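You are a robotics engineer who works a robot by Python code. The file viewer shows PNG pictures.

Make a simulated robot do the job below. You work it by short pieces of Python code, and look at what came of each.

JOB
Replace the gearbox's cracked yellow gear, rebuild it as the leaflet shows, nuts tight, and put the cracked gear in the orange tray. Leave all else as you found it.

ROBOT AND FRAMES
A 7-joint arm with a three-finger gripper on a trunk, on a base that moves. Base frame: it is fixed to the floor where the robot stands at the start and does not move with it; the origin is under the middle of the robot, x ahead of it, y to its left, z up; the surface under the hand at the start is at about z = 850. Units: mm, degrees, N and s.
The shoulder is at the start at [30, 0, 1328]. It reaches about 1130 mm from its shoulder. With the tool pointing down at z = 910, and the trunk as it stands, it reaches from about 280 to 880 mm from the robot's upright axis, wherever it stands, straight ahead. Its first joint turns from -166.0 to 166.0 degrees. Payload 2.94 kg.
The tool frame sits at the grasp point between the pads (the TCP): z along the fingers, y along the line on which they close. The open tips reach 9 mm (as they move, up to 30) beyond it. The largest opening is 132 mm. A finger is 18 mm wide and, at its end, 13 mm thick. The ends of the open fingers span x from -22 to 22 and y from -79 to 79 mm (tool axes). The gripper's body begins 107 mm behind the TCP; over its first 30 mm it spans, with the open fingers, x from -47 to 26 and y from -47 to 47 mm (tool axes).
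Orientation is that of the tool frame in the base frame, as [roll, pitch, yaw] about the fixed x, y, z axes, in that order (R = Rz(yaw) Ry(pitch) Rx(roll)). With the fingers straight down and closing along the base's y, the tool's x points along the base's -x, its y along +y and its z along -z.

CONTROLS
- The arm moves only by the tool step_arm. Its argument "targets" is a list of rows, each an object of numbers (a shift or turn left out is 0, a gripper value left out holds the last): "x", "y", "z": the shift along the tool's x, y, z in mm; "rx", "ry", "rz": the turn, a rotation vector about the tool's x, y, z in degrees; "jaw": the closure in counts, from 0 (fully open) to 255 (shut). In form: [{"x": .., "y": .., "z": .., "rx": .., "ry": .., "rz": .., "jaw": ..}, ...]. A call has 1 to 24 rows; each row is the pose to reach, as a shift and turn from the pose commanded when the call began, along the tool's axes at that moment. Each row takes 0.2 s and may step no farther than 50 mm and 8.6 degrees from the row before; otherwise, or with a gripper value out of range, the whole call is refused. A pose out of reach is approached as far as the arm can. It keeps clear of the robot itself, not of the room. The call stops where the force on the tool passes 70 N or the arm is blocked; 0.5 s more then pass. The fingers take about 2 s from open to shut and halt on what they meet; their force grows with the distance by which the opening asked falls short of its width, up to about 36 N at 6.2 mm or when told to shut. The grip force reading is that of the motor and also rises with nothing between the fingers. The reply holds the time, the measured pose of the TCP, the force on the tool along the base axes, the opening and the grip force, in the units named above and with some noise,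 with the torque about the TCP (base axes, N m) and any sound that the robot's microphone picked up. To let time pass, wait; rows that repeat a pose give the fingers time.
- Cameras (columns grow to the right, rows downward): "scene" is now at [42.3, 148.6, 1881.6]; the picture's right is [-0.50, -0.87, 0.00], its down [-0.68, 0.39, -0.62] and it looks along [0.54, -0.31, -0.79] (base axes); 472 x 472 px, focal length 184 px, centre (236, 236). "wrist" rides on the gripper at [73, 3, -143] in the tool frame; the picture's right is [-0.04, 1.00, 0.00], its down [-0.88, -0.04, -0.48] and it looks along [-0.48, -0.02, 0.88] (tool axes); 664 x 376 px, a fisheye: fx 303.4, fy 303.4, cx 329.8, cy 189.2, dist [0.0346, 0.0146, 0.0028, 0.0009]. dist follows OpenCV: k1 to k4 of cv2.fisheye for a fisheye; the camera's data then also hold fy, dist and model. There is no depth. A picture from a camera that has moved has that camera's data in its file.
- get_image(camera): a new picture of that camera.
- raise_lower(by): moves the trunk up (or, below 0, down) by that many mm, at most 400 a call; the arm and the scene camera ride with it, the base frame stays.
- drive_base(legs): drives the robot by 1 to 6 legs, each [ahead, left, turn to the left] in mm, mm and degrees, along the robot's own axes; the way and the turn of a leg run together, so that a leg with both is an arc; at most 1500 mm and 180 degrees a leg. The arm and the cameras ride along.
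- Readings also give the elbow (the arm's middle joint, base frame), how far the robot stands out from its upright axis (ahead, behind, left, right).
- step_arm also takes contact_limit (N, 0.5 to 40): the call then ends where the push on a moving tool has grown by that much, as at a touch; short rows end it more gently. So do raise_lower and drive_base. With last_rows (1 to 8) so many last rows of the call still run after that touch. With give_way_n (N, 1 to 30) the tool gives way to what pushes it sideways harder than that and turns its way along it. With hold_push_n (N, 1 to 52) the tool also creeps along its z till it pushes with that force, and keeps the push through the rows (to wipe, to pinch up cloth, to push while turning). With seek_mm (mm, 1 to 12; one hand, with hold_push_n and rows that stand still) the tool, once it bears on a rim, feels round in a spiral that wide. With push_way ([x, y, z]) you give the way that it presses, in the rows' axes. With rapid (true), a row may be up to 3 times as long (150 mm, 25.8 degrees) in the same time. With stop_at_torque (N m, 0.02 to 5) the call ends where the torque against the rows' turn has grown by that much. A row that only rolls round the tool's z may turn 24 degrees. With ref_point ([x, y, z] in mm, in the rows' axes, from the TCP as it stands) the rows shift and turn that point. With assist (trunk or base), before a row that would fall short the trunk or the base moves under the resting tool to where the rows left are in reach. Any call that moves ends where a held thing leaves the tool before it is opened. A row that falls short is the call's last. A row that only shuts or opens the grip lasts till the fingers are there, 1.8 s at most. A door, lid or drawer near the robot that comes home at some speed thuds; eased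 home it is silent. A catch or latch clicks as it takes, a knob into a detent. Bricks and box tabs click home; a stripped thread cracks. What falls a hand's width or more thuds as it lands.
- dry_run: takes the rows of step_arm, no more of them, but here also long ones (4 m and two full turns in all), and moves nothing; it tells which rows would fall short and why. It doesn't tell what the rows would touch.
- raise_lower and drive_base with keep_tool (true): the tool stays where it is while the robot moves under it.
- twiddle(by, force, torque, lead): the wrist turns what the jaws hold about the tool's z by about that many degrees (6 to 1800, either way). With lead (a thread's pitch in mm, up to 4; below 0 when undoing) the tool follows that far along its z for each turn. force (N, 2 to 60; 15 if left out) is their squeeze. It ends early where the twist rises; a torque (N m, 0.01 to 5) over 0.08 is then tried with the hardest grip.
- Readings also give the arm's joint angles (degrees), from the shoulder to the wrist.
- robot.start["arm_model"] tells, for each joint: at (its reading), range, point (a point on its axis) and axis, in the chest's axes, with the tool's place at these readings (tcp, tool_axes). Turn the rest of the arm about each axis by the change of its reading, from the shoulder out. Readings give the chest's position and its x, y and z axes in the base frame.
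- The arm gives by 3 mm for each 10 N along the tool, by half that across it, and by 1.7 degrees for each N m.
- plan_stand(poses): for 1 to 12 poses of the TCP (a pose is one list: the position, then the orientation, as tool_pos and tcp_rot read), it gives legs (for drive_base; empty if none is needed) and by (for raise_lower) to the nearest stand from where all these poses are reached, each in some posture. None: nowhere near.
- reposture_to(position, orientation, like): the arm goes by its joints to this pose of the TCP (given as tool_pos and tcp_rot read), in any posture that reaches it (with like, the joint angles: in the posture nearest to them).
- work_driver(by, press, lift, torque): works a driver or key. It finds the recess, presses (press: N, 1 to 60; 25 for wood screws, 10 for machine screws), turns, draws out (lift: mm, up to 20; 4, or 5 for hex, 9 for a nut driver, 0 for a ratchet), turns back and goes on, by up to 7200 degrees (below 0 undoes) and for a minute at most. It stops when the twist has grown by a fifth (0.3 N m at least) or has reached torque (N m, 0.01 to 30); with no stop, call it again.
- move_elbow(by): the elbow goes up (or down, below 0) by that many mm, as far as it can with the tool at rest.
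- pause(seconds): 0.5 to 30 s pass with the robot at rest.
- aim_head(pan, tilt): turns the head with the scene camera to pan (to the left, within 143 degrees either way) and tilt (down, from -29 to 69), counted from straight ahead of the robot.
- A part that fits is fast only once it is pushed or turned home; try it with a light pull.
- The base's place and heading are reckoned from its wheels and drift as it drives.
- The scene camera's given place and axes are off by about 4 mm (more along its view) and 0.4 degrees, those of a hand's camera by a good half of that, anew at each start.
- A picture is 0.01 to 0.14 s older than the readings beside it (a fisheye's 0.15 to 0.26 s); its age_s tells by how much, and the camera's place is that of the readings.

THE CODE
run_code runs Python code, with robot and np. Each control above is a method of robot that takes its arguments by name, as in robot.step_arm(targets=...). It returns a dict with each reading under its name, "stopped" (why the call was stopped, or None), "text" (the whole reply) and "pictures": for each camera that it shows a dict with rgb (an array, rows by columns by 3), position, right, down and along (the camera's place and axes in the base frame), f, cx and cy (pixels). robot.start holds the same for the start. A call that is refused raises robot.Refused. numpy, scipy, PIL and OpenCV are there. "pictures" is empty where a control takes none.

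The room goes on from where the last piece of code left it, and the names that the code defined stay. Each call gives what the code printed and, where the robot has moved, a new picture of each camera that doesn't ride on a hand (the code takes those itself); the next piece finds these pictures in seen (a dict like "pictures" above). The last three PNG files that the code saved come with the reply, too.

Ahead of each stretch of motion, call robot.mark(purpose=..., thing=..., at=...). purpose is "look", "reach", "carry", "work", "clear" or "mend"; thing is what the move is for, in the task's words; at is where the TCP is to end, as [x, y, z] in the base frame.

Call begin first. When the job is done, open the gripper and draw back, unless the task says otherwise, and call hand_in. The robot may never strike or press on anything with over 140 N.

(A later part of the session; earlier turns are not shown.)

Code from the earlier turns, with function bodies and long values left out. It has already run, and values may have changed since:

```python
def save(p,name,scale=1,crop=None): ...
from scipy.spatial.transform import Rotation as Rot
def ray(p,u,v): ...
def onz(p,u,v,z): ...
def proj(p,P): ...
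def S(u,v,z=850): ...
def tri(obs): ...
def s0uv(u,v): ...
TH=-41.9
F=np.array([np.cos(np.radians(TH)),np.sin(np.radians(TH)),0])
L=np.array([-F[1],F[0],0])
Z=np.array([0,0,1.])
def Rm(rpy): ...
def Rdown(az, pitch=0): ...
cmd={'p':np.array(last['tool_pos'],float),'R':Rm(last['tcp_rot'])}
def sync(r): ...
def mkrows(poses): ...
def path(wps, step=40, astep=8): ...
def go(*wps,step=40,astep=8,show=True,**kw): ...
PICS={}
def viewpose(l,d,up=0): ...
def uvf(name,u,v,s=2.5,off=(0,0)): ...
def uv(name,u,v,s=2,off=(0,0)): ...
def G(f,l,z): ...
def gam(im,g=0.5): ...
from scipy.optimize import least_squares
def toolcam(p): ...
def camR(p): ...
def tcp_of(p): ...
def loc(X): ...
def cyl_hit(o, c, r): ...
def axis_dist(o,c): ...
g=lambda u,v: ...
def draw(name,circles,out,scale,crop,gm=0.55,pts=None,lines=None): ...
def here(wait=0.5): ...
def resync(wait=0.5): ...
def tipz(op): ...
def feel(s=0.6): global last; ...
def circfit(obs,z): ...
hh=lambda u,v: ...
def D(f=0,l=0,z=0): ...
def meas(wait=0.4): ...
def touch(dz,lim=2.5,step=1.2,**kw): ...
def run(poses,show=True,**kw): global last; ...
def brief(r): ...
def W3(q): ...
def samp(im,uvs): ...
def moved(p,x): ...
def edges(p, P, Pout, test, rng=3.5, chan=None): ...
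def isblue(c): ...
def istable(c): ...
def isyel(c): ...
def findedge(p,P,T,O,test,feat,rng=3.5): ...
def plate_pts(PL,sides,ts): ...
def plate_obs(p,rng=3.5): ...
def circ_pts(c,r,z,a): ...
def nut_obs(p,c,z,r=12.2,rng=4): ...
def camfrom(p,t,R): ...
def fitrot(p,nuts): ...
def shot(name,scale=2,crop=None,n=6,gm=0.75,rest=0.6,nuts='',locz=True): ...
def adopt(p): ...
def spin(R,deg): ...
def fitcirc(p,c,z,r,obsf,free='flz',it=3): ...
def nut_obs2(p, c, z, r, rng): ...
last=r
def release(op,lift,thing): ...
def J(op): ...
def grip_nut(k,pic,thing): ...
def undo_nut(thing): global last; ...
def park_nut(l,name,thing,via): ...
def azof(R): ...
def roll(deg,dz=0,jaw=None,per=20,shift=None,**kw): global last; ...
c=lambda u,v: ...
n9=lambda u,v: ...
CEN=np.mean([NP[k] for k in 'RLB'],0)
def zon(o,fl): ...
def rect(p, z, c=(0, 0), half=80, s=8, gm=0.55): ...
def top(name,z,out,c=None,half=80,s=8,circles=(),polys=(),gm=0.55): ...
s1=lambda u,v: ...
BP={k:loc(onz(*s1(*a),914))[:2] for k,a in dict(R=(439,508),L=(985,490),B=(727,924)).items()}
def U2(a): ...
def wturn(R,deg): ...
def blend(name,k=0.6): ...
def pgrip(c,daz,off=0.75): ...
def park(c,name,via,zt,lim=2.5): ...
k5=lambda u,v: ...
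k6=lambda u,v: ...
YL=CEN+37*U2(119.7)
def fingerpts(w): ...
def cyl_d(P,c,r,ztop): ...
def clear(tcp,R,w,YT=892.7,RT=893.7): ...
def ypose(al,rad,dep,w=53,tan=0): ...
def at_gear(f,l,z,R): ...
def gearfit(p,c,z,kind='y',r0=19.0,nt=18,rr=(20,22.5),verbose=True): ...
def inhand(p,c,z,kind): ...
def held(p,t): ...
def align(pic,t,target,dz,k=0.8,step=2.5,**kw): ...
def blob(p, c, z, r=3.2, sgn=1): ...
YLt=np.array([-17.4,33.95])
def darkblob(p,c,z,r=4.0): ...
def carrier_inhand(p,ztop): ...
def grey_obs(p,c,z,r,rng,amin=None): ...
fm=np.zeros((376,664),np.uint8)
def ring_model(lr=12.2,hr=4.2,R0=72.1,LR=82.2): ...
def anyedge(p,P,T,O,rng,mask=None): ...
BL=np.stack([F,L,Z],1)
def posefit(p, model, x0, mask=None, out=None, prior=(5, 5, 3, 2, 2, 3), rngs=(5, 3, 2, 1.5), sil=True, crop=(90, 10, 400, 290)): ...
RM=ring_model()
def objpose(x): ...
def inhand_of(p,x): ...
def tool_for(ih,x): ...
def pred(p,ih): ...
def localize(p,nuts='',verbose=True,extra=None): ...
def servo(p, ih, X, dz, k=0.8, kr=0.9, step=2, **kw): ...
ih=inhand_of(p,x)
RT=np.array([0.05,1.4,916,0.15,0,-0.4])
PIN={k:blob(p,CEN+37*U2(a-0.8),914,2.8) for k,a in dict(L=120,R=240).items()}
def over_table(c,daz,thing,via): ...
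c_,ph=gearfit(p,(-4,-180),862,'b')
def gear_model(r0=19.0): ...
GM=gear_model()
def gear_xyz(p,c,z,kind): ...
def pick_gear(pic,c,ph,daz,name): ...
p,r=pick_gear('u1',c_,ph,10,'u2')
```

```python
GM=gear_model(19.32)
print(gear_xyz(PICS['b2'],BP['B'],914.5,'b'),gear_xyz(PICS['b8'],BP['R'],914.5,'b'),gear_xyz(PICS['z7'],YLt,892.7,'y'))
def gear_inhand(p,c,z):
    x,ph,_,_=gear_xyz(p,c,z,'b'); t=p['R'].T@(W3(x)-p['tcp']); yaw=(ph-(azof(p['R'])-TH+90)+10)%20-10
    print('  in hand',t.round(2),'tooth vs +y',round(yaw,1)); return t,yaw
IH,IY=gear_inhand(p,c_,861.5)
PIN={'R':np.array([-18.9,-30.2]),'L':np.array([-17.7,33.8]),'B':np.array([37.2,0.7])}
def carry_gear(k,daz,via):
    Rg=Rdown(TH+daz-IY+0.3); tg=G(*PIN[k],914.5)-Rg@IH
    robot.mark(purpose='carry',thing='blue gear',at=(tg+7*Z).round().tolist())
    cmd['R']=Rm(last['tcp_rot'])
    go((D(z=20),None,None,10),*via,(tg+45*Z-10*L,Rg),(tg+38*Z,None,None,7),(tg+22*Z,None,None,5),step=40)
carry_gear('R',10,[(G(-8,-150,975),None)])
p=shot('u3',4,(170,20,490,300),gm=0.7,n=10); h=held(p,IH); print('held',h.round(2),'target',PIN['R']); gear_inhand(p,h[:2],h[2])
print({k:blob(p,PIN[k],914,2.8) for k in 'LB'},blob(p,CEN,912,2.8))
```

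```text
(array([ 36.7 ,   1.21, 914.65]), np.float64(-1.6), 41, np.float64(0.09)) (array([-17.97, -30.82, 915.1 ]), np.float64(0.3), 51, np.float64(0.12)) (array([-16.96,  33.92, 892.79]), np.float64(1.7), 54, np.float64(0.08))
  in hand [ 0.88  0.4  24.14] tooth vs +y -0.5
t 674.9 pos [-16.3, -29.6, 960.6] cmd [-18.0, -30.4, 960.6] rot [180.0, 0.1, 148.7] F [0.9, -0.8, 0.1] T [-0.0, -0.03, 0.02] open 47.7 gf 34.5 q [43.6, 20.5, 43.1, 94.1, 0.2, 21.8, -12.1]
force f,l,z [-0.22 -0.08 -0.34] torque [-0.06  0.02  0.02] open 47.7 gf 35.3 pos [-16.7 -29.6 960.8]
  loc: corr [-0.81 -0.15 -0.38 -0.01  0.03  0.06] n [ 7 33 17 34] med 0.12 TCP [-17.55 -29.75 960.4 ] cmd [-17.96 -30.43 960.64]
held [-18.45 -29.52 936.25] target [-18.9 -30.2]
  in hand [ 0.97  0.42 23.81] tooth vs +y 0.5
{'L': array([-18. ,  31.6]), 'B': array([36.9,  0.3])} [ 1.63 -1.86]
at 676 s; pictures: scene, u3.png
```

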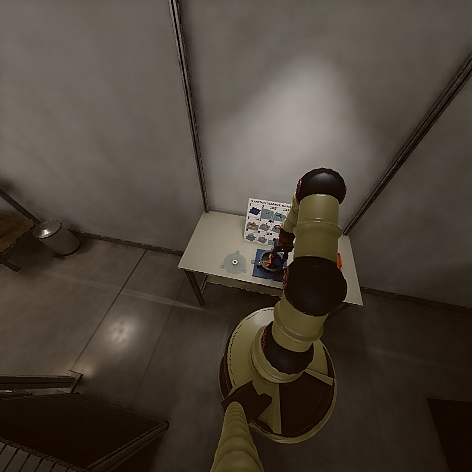

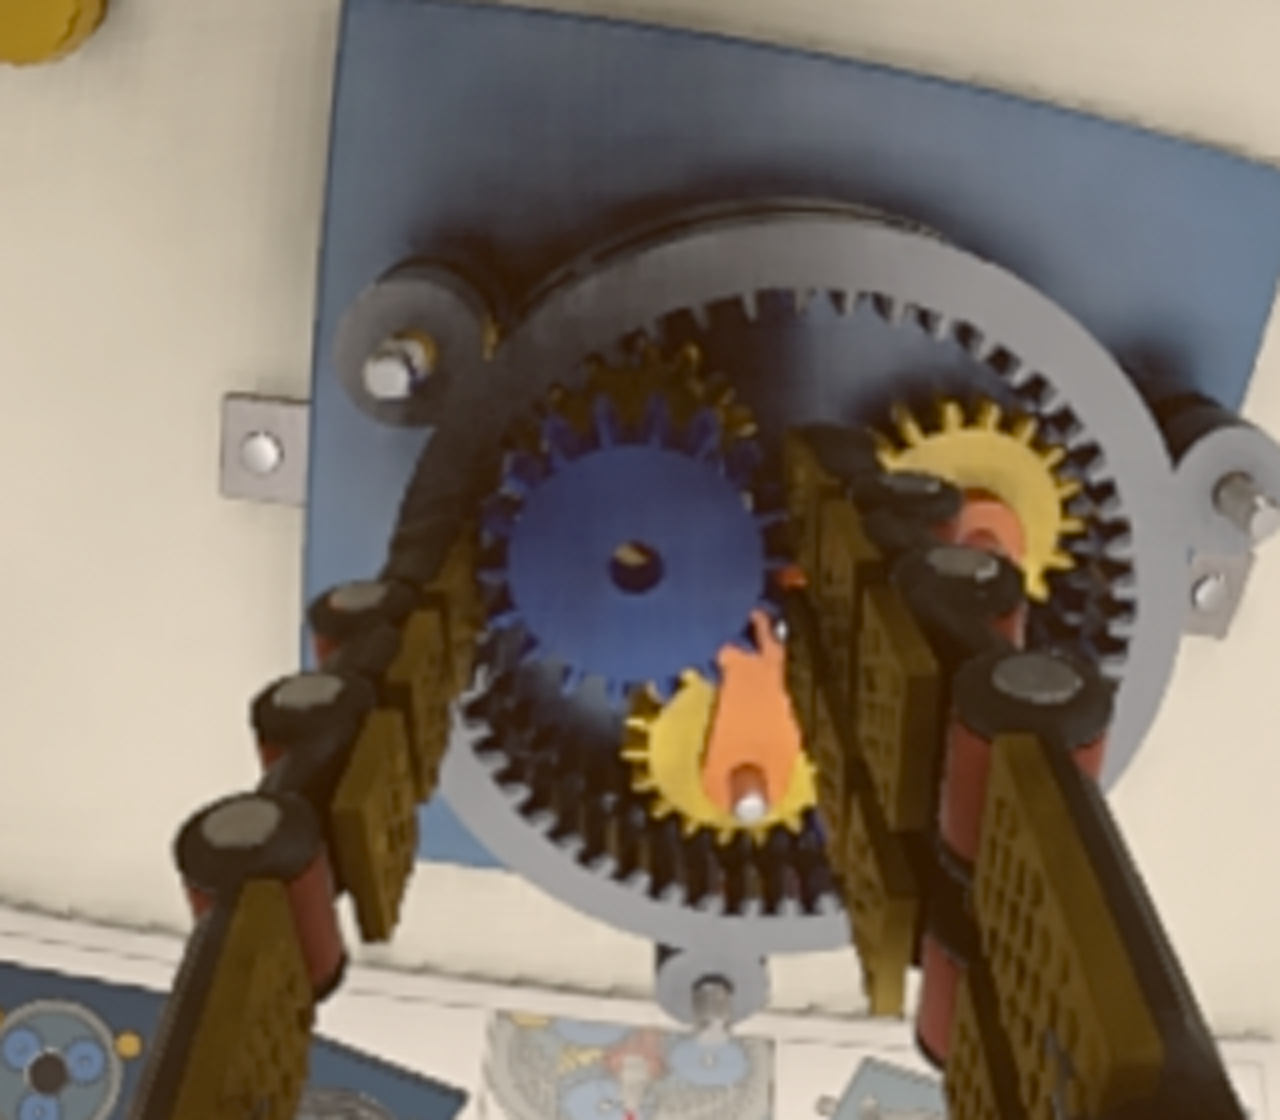

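```python
def insert_gear(k,pic,name):
    z0=held(PICS[pic],IH)[2]
    align(pic,IH,PIN[k],-(z0-930),k=0.7,show=False)
    p=shot(name+'a',0); h=held(p,IH); print('held',h.round(2),'target',PIN[k])
    e=PIN[k]-h[:2]
    go((D(0.8*e[0],0.8*e[1],-1),None),(D(0.8*e[0],0.8*e[1],-11),None),step=1.0,contact_limit=4)
    p=shot(name+'b',4,(170,20,490,300),gm=0.6); h=held(p,IH); print('held',h.round(2),'tips at',(loc(p['tcp'])[2]-28.9).round(1)); return h
h=insert_gear('R','u3','u4')
```

```text
force f,l,z [ 0.1  -0.3  -0.65] torque [-0.01 -0.01 -0.01] open 47.7 gf 35.0 pos [-17.1 -29.9 953.7]
  loc: corr [-1.33 -0.58 -0.17 -0.    0.03  0.05] n [ 6 29 17 36] med 0.11 TCP [-18.52 -30.46 953.5 ] cmd [-18.28 -30.9  954.4 ]
held [-19.43 -30.23 929.35] target [-18.9 -30.2]
t 680.2 pos [-17.9, -30.3, 945.8] cmd [-17.9, -30.9, 945.8] rot [180.0, 0.1, 148.7] F [0.3, 0.3, -0.8] T [-0.0, -0.01, -0.02] open 47.7 gf 34.4 q [43.7, 22.1, 43.8, 93.3, 0.2, 20.5, -12.3]
  >> stopped in row 12: the force on the tool changed by as much as was asked; the commanded pose now lies on the row's line, as far along as the tool got
force f,l,z [ 0.1   0.2  -0.03] torque [-0.01 -0.02  0.01] open 47.7 gf 35.4 pos [-17.9 -30.3 945.7]
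  loc: corr [-0.07 -0.8  -0.48  0.    0.03  0.06] n [ 7 27 17 35] med 0.09 TCP [-17.99 -31.03 945.19] cmd [-17.85 -30.87 945.8 ]
held [-18.9  -30.8  921.04] tips at 916.3
at 681 s; pictures: scene, u4b.png
```

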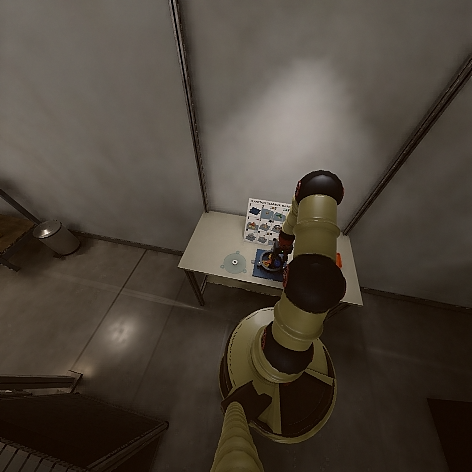

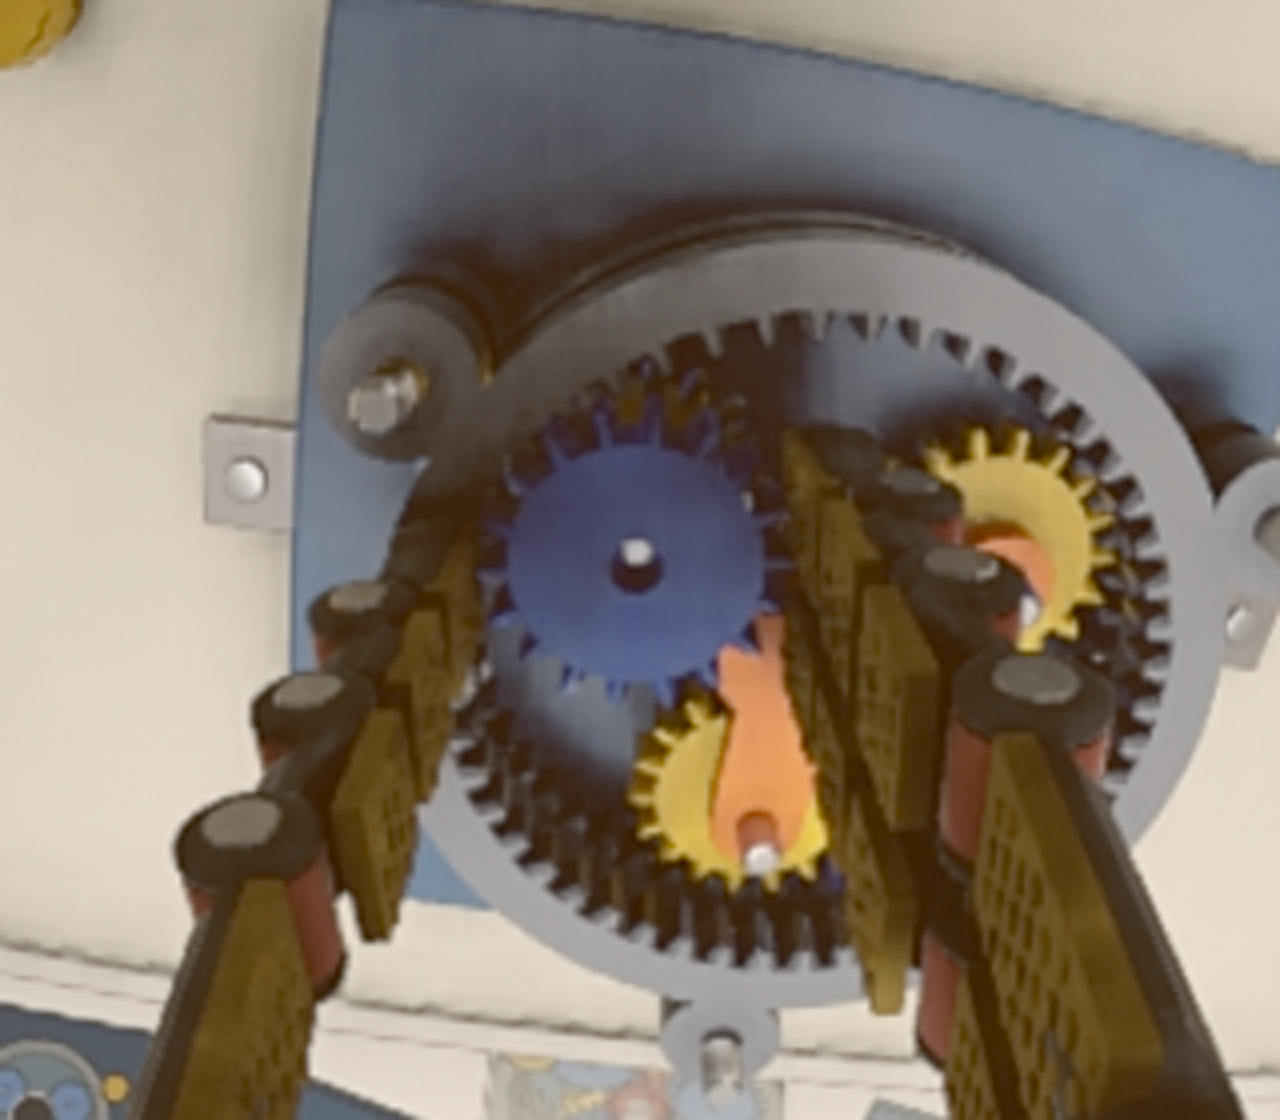

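```python
def let_gear(k,name):
    robot.mark(purpose='clear',thing='blue gear',at=D(z=24).round().tolist())
    go((None,None,J(56)),show=False); go((D(z=24),None),step=12,show=False)
    p=shot(name,4,(170,20,490,300),gm=0.6,n=10); r=gear_xyz(p,PIN[k],914.5,'b'); print('seated',r); return r
r=let_gear('R','u5')
assert r[0][2]<916
blend('u5',0.5)
over_table((-3.5,-265.5),-30,'blue gear',[(G(-12,-120,978),Rdown(TH-6),J(58)),(G(-5,-235,960),Rdown(TH-26))])
p=shot('u6',0,n=8,locz=False); c_,ph=gearfit(p,(-3.5,-265.5),861.5,'b')
p,r=pick_gear('u6',c_,ph,-30,'u7'); IH,IY=gear_inhand(p,c_,861.5)
assert 46<last['opening']<49 and 21.5<IH[2]<25.5
carry_gear('L',-30,[(G(-8,-200,965),None),(G(-15,-80,985),None)])
p=shot('u8',4,(170,20,490,300),gm=0.7,n=10); h=held(p,IH); print('held',h.round(2),'target',PIN['L']); gear_inhand(p,h[:2],h[2])
print(blob(p,PIN['B'],914,2.8),blob(p,PIN['R'],914,2.8),blob(p,CEN,912,2.8))
```

```text
force f,l,z [ 0.58  0.09 -0.04] torque [ 0.01  0.05 -0.06] open 56.7 gf 0.0 pos [-17.2 -29.4 969.7]
  loc: corr [-0.03 -0.49 -0.5  -0.01  0.02  0.08] n [12 31 17 32] med 0.13 TCP [-17.32 -29.88 969.19] cmd [-17.85 -30.87 969.8 ]
seated (array([-18.37, -30.33, 914.16]), np.float64(1.5), 54, np.float64(0.12))
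t 686.4 pos [-3.0, -266.0, 908.2] cmd [-3.9, -266.1, 908.0] rot [-179.7, 0.3, 107.9] F [-0.1, 0.0, -0.8] T [-0.01, 0.0, 0.02] open 57.8 gf 0.2 q [68.1, 33.2, 40.5, 81.5, -0.6, 24.3, 4.9]
force f,l,z [0.08 0.17 0.01] torque [-0.04  0.02 -0.07] open 57.8 gf 0.1 pos [  -2.7 -266.   908.2]
  gear centre [  -3.3 -263.4] phase -0.6 amp 17.4
t 690.4 pos [-4.6, -263.8, 887.0] cmd [-3.7, -264.0, 885.6] rot [179.8, -0.1, 107.7] F [0.3, -0.3, -0.1] T [0.01, -0.01, 0.02] open 47.6 gf 34.3 q [68.1, 35.5, 40.9, 80.1, 0.5, 23.3, 4.0]
  >> mean force: [-0.31, 0.11, 0.23]
force f,l,z [0.04 0.15 0.07] torque [-0.   -0.01 -0.02] open 47.6 gf 34.2 pos [  -4.7 -264.   887.1]
(array([  -4.31, -263.67,  861.76]), np.float64(-1.0), 41, np.float64(0.12)) tcp [  -4.74 -263.95  887.1 ]
  in hand [-0.27  0.37 25.35] tooth vs +y -0.6
t 695.0 pos [-17.4, 34.4, 963.0] cmd [-18.1, 33.6, 961.9] rot [-179.7, -0.1, 108.7] F [-0.3, 0.5, -0.3] T [0.0, 0.03, -0.02] open 47.6 gf 33.9 q [36.2, 20.5, 42.9, 93.9, -0.2, 22.7, 35.6]
force f,l,z [ 0.09 -0.13 -0.11] torque [-0.02 -0.03 -0.01] open 47.6 gf 34.2 pos [-17.6  34.2 963.1]
  loc: corr [-0.59 -1.11  0.05 -0.01  0.02  0.06] n [ 7 31 53 24] med 0.06 TCP [-18.19  33.05 963.16] cmd [-18.11  33.61 961.85]
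held [-17.86  33.18 937.8 ] target [-17.7  33.8]
  in hand [-0.25  0.47 25.02] tooth vs +y -0.7
[37.  1.] [-20.  -32.6] [-0.27  1.54]
at 696 s; pictures: scene, u5.png, u8.png
```

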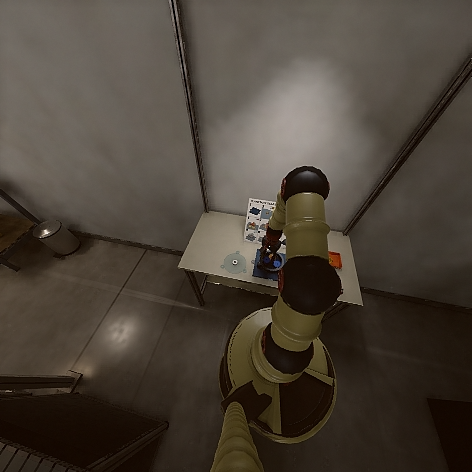

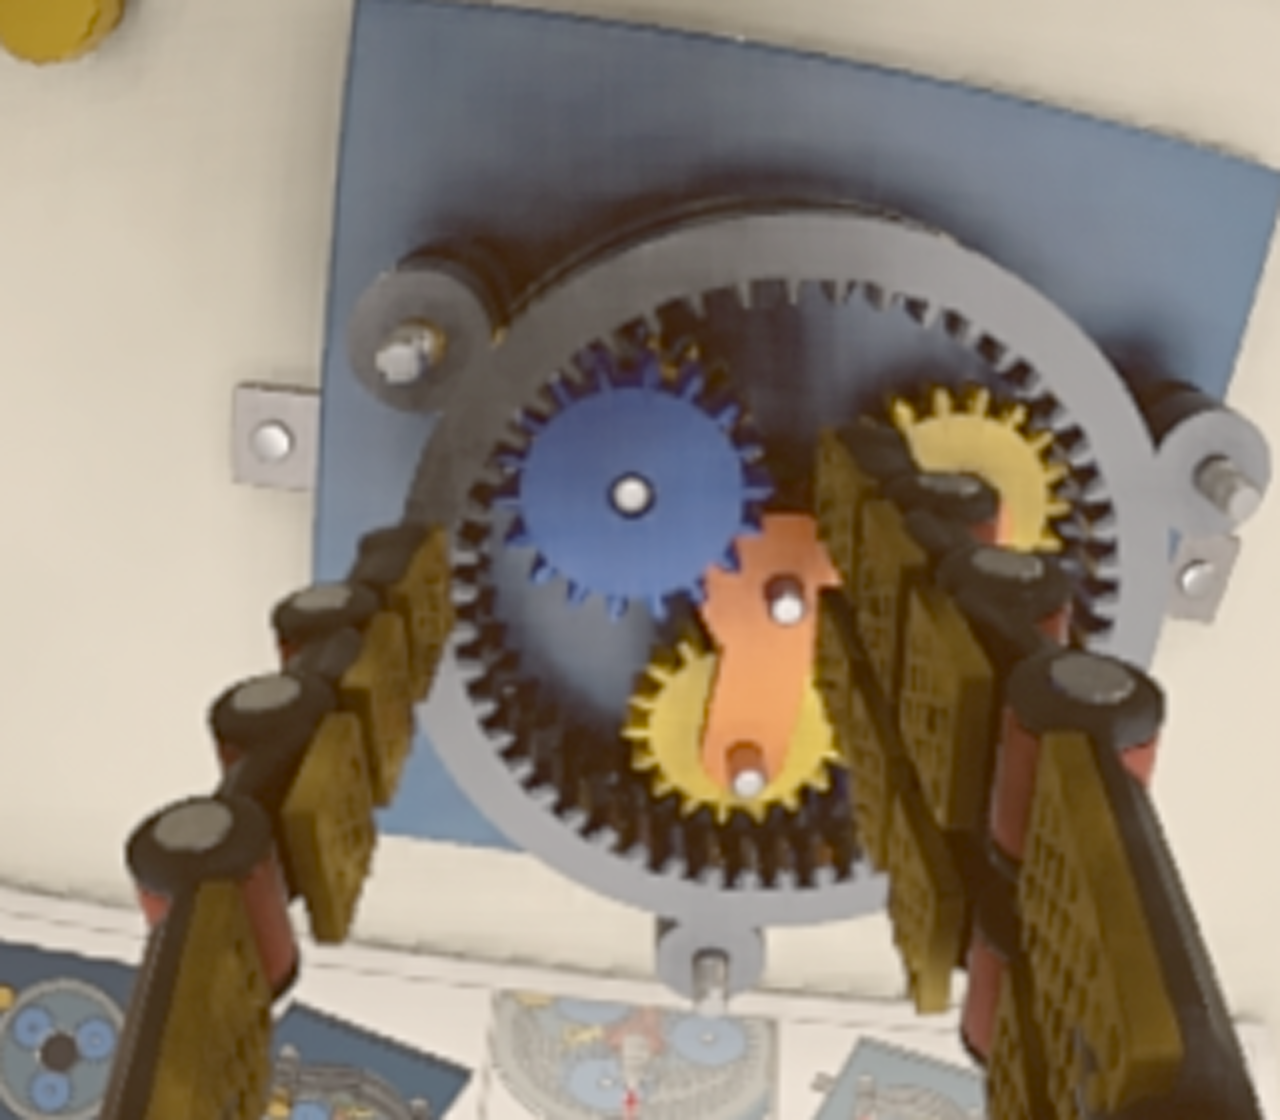

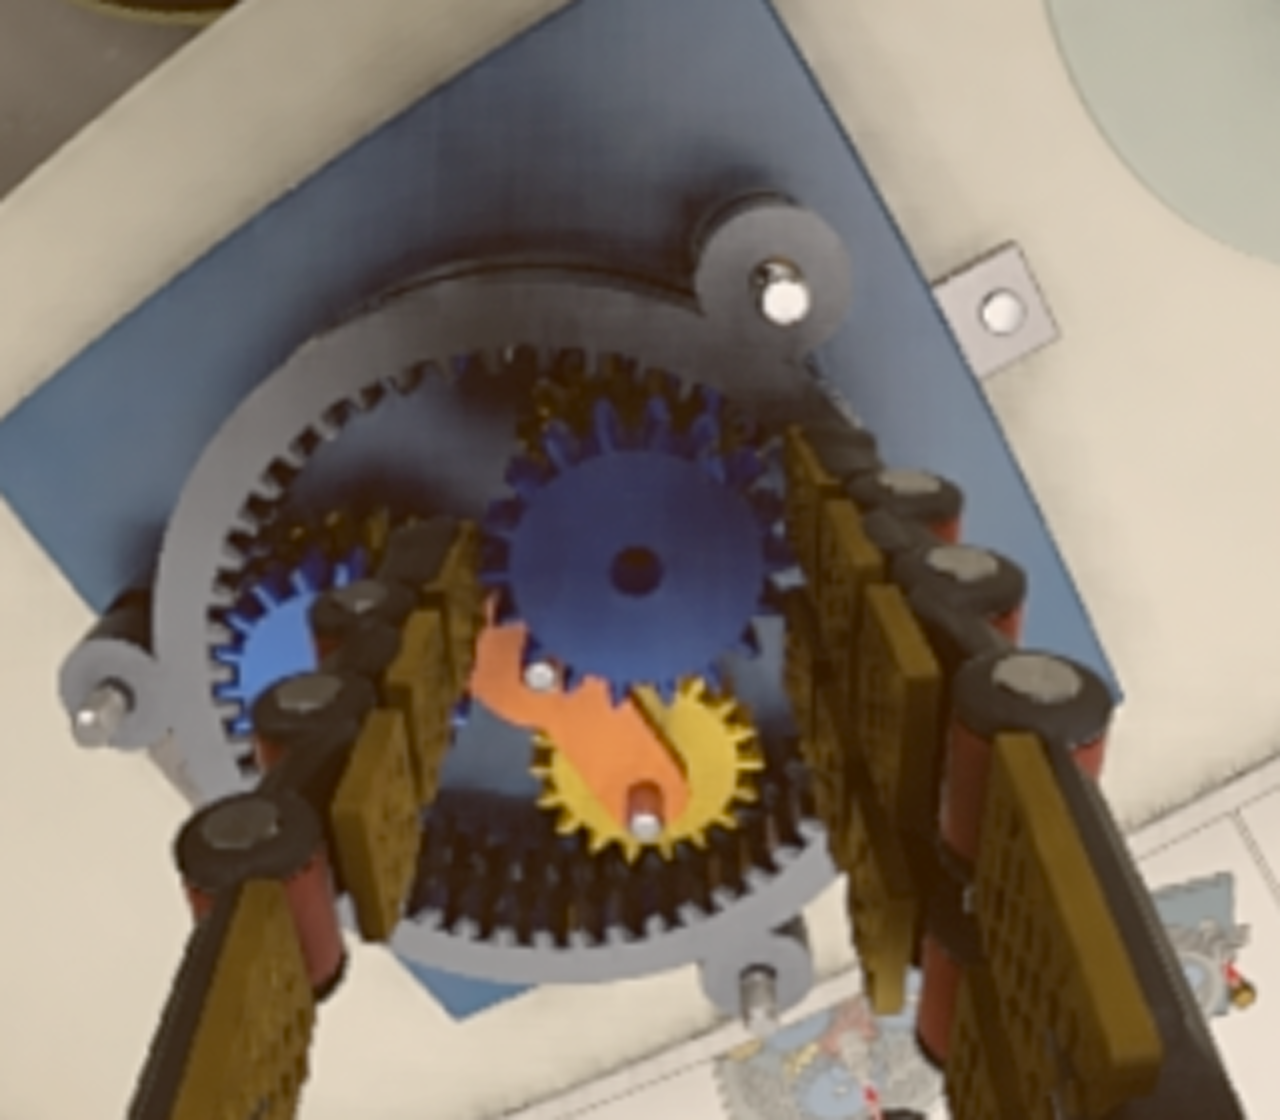

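```python
PIN['L']=np.array([-18.0,33.8])
h=insert_gear('L','u8','u9')
```

```text
force f,l,z [ 0.35  0.14 -0.14] torque [ 0.01 -0.01  0.  ] open 47.6 gf 34.2 pos [-17.9  34.2 954.3]
  loc: corr [-0.96 -0.88  1.31 -0.02  0.02  0.05] n [ 7 29 53 22] med 0.06 TCP [-18.84  33.26 955.63] cmd [-18.21  34.04 954.05]
held [-18.51  33.38 930.28] target [-18.   33.8]
t 700.2 pos [-18.0, 34.3, 946.0] cmd [-17.8, 34.4, 946.0] rot [-179.8, -0.1, 108.7] F [0.8, -0.3, -0.6] T [0.02, 0.02, -0.02] open 47.6 gf 34.2 q [36.2, 22.4, 43.6, 92.9, -0.2, 21.1, 35.7]
  >> stopped in row 12: the force on the tool changed by as much as was asked; the commanded pose now lies on the row's line, as far along as the tool got
force f,l,z [ 0.1  -0.04 -0.38] torque [-0.01  0.01  0.  ] open 47.6 gf 34.4 pos [-18.   34.3 946. ]
  loc: corr [-0.41 -0.34 -0.2  -0.01  0.03  0.04] n [ 6 33 52 21] med 0.06 TCP [-18.45  33.96 945.81] cmd [-17.8   34.38 946.  ]
held [-18.12  34.09 920.46] tips at 916.9
at 701 s; pictures: scene, u9b.png
```

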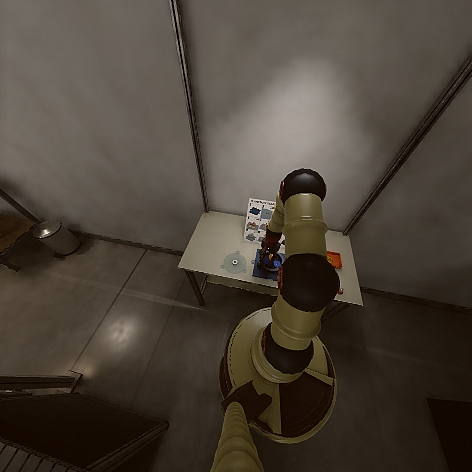

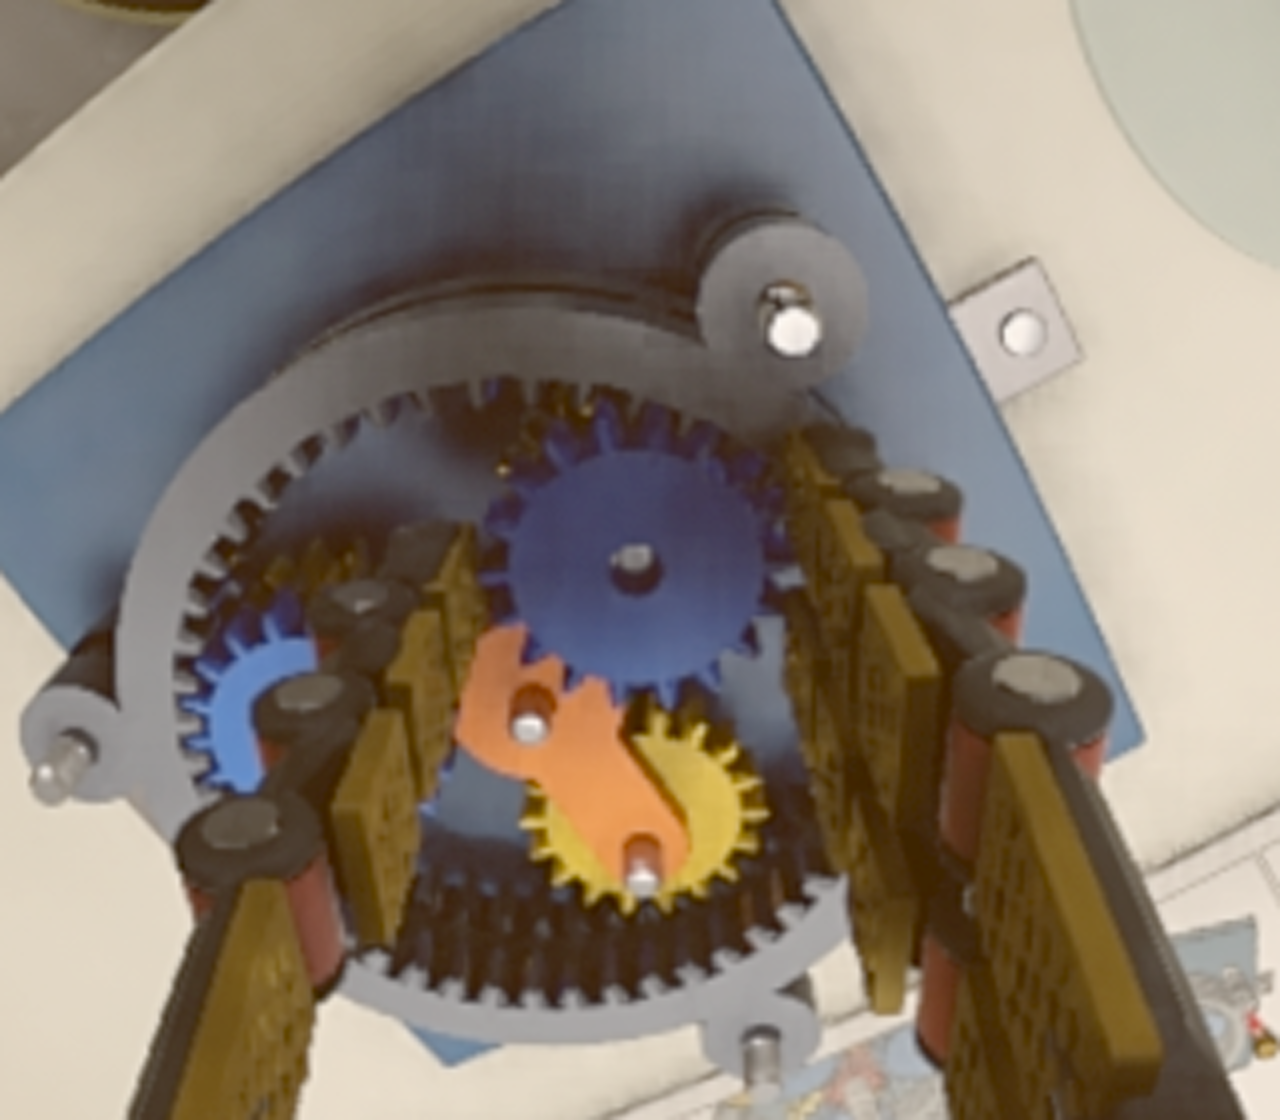

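```python
r=let_gear('L','u10')
assert r[0][2]<916
print('pinB',blob(PICS['u10'],PIN['B'],914,2.8))
blend('u10',0.5)
over_table((-4,-349),-10,'blue gear',[(G(-14,-90,980),Rdown(TH-22),J(58)),(G(-5,-315,960),Rdown(TH-12))])
p=shot('u11',0,n=8,locz=False); c_,ph=gearfit(p,(-4,-349),861.5,'b')
p,r=pick_gear('u11',c_,ph,-10,'u12'); IH,IY=gear_inhand(p,c_,861.5)
assert 46<last['opening']<49 and 21.5<IH[2]<26
carry_gear('B',-10,[(G(5,-270,965),None),(G(30,-80,985),None)])
p=shot('u13',4,(170,20,490,300),gm=0.7,n=10); h=held(p,IH); print('held',h.round(2),'target',PIN['B']); gear_inhand(p,h[:2],h[2])
print(blob(p,PIN['L'],914,2.8),blob(p,PIN['R'],914,2.8),blob(p,CEN,912,2.8))
```

```text
force f,l,z [ 0.28  0.38 -0.02] torque [ 0.01  0.01 -0.01] open 56.1 gf 0.0 pos [-19.1  35.5 969.1]
  loc: corr [-0.58 -0.16 -0.02 -0.04 -0.03  0.04] n [ 7 28 43 24] med 0.08 TCP [-19.52  35.38 969.15] cmd [-17.8   34.38 970.  ]
seated (array([-17.59,  33.74, 914.36]), np.float64(-0.4), 54, np.float64(0.1))
pinB [36.6  1.2]
t 707.0 pos [-4.0, -349.0, 908.2] cmd [-4.1, -349.7, 908.0] rot [-179.7, 0.0, 128.0] F [-0.1, 0.4, 0.4] T [-0.03, 0.03, -0.01] open 58.5 gf 0.0 q [75.2, 37.7, 37.4, 75.8, -0.4, 28.7, -22.5]
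force f,l,z [ 0.05 -0.21 -0.34] torque [ 0.04 -0.   -0.01] open 58.5 gf 0.0 pos [  -4.1 -349.   908.3]
  gear centre [  -4.1 -348.3] phase -1.4 amp 16.8
t 711.0 pos [-4.2, -349.9, 886.1] cmd [-4.2, -349.0, 885.6] rot [179.8, -0.2, 126.8] F [-0.8, 0.3, 1.7] T [-0.03, 0.06, -0.01] open 47.5 gf 34.7 q [75.4, 40.6, 37.5, 73.9, 0.4, 27.9, -22.1]
  >> mean force: [-0.1, 0.0, 0.95]
force f,l,z [0.25 0.   2.44] torque [ 0.01 -0.01 -0.06] open 47.5 gf 34.2 pos [  -4.2 -349.9  886.1]
(array([  -5.11, -349.18,  862.2 ]), np.float64(-1.8), 44, np.float64(0.18)) tcp [  -4.22 -349.88  886.1 ]
  in hand [ 0.93  0.42 23.91] tooth vs +y -0.4
t 715.5 pos [38.6, -0.3, 963.3] cmd [38.0, 0.1, 960.4] rot [-179.9, 0.0, 129.0] F [-0.2, 0.5, -0.3] T [0.01, -0.02, -0.02] open 47.5 gf 34.2 q [40.4, 26.0, 39.8, 86.7, 0.2, 27.1, 10.8]
force f,l,z [-0.11  0.45 -0.07] torque [-0.01 -0.01  0.  ] open 47.5 gf 34.4 pos [ 38.1  -0.4 963.4]
  loc: corr [-1.31 -0.47 -0.97  0.02  0.02 -0.01] n [14  0 32 37] med 0.06 TCP [ 36.77  -0.91 962.4 ] cmd [ 38.05   0.13 960.41]
held [ 35.91  -0.35 938.49] target [37.2  0.7]
  in hand [ 1.    0.47 23.66] tooth vs +y -0.9
[-17.4  34. ] [-18.6 -30.1] [0.43 1.44]
at 716 s; pictures: scene, u10.png, u13.png
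```

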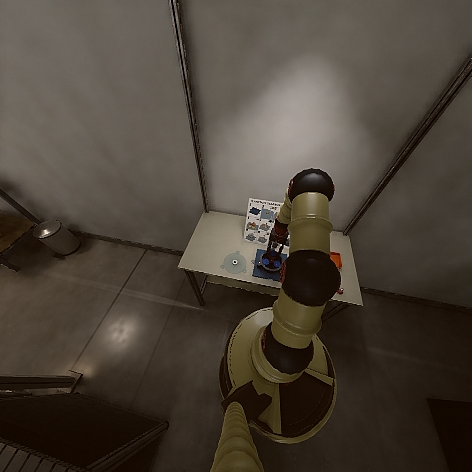

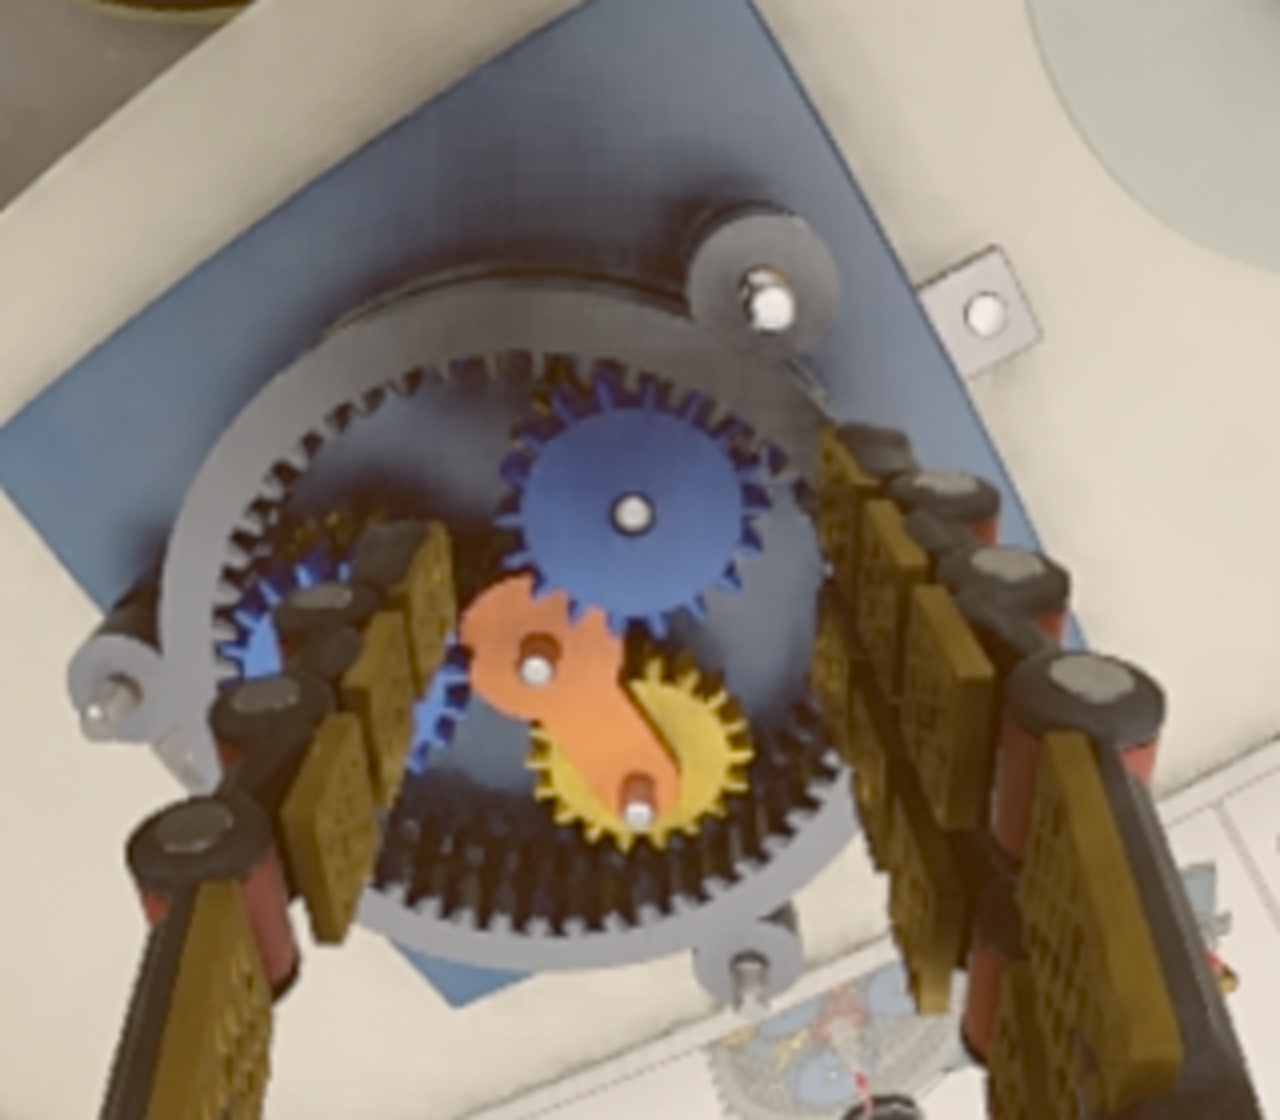

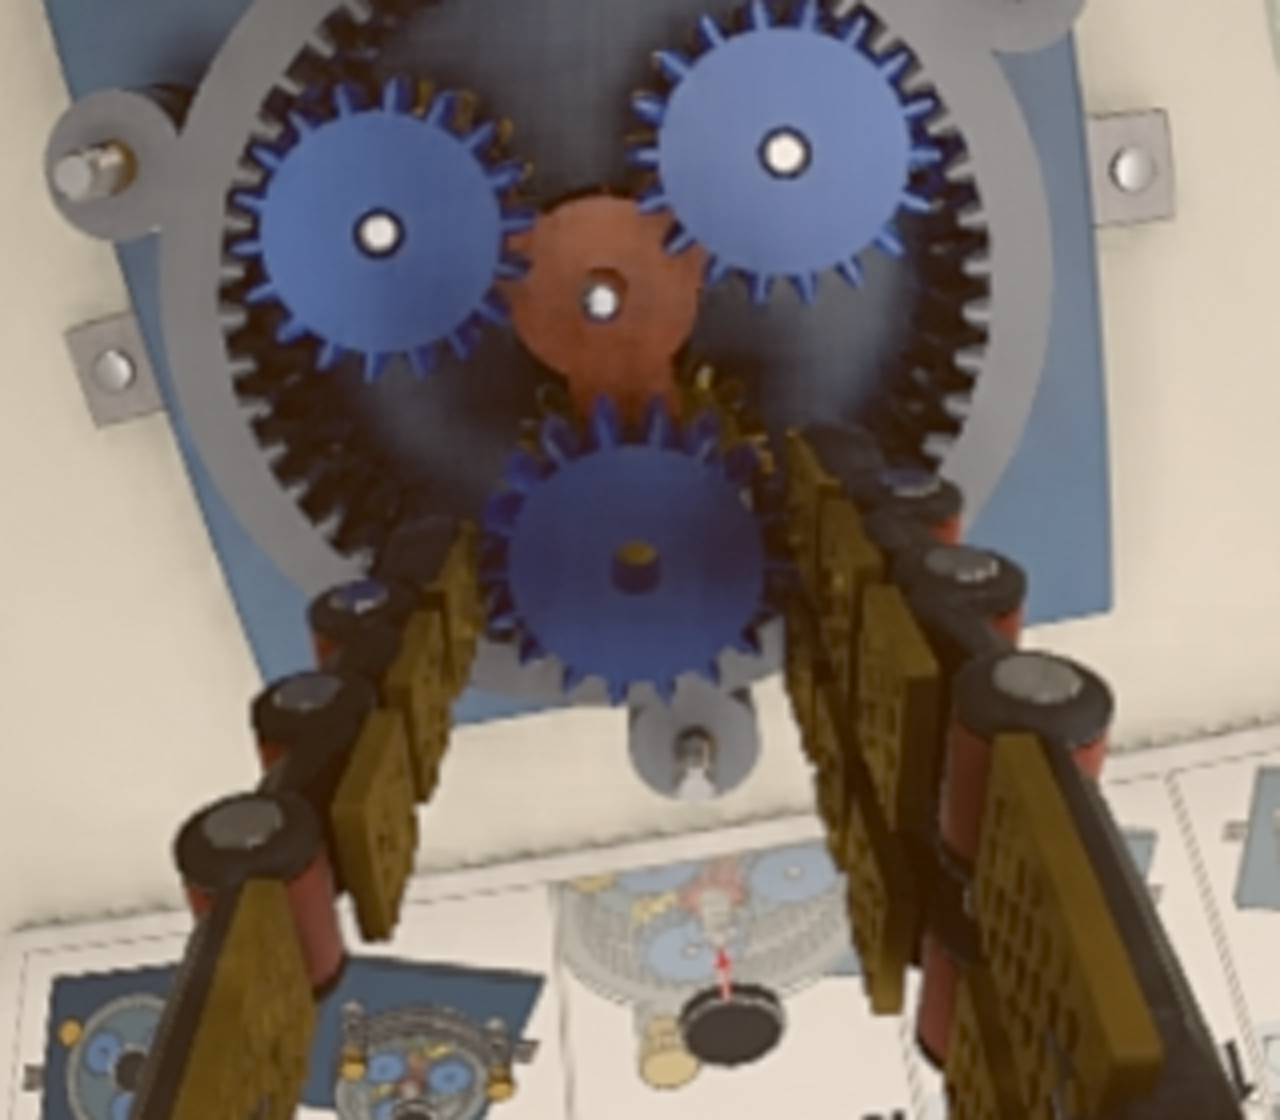

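```python
PIN['B']=np.array([37.3,0.8])
h=insert_gear('B','u13','u14')
```

```text
force f,l,z [-0.15  0.39 -0.35] torque [0.   0.01 0.  ] open 47.5 gf 34.6 pos [ 39.7   0.3 953.4]
  loc: corr [-1.24 -0.79 -1.05  0.02  0.03  0.02] n [11  0 32 35] med 0.06 TCP [ 38.42  -0.45 952.31] cmd [ 39.02   0.94 951.91]
held [ 37.55   0.11 928.4 ] target [37.3  0.8]
t 720.8 pos [39.0, 1.6, 945.3] cmd [38.8, 1.5, 945.3] rot [-179.9, 0.0, 129.0] F [-0.3, -1.0, 0.2] T [-0.05, -0.0, -0.04] open 47.5 gf 34.5 q [40.3, 27.9, 40.3, 85.6, 0.2, 25.9, 10.9]
  >> stopped in row 11: the force on the tool changed by as much as was asked; the commanded pose now lies on the row's line, as far along as the tool got
force f,l,z [ 0.58  0.05 -0.34] torque [ 0.01 -0.01 -0.03] open 47.5 gf 34.8 pos [ 38.2  -0.1 945.2]
  loc: corr [-0.51  0.02  0.14  0.01  0.01  0.  ] n [ 7  0 32 33] med 0.06 TCP [ 37.71  -0.07 945.33] cmd [ 38.81   1.48 945.3 ]
held [ 36.86   0.5  921.42] tips at 916.4
at 721 s; pictures: scene, u14b.png
```

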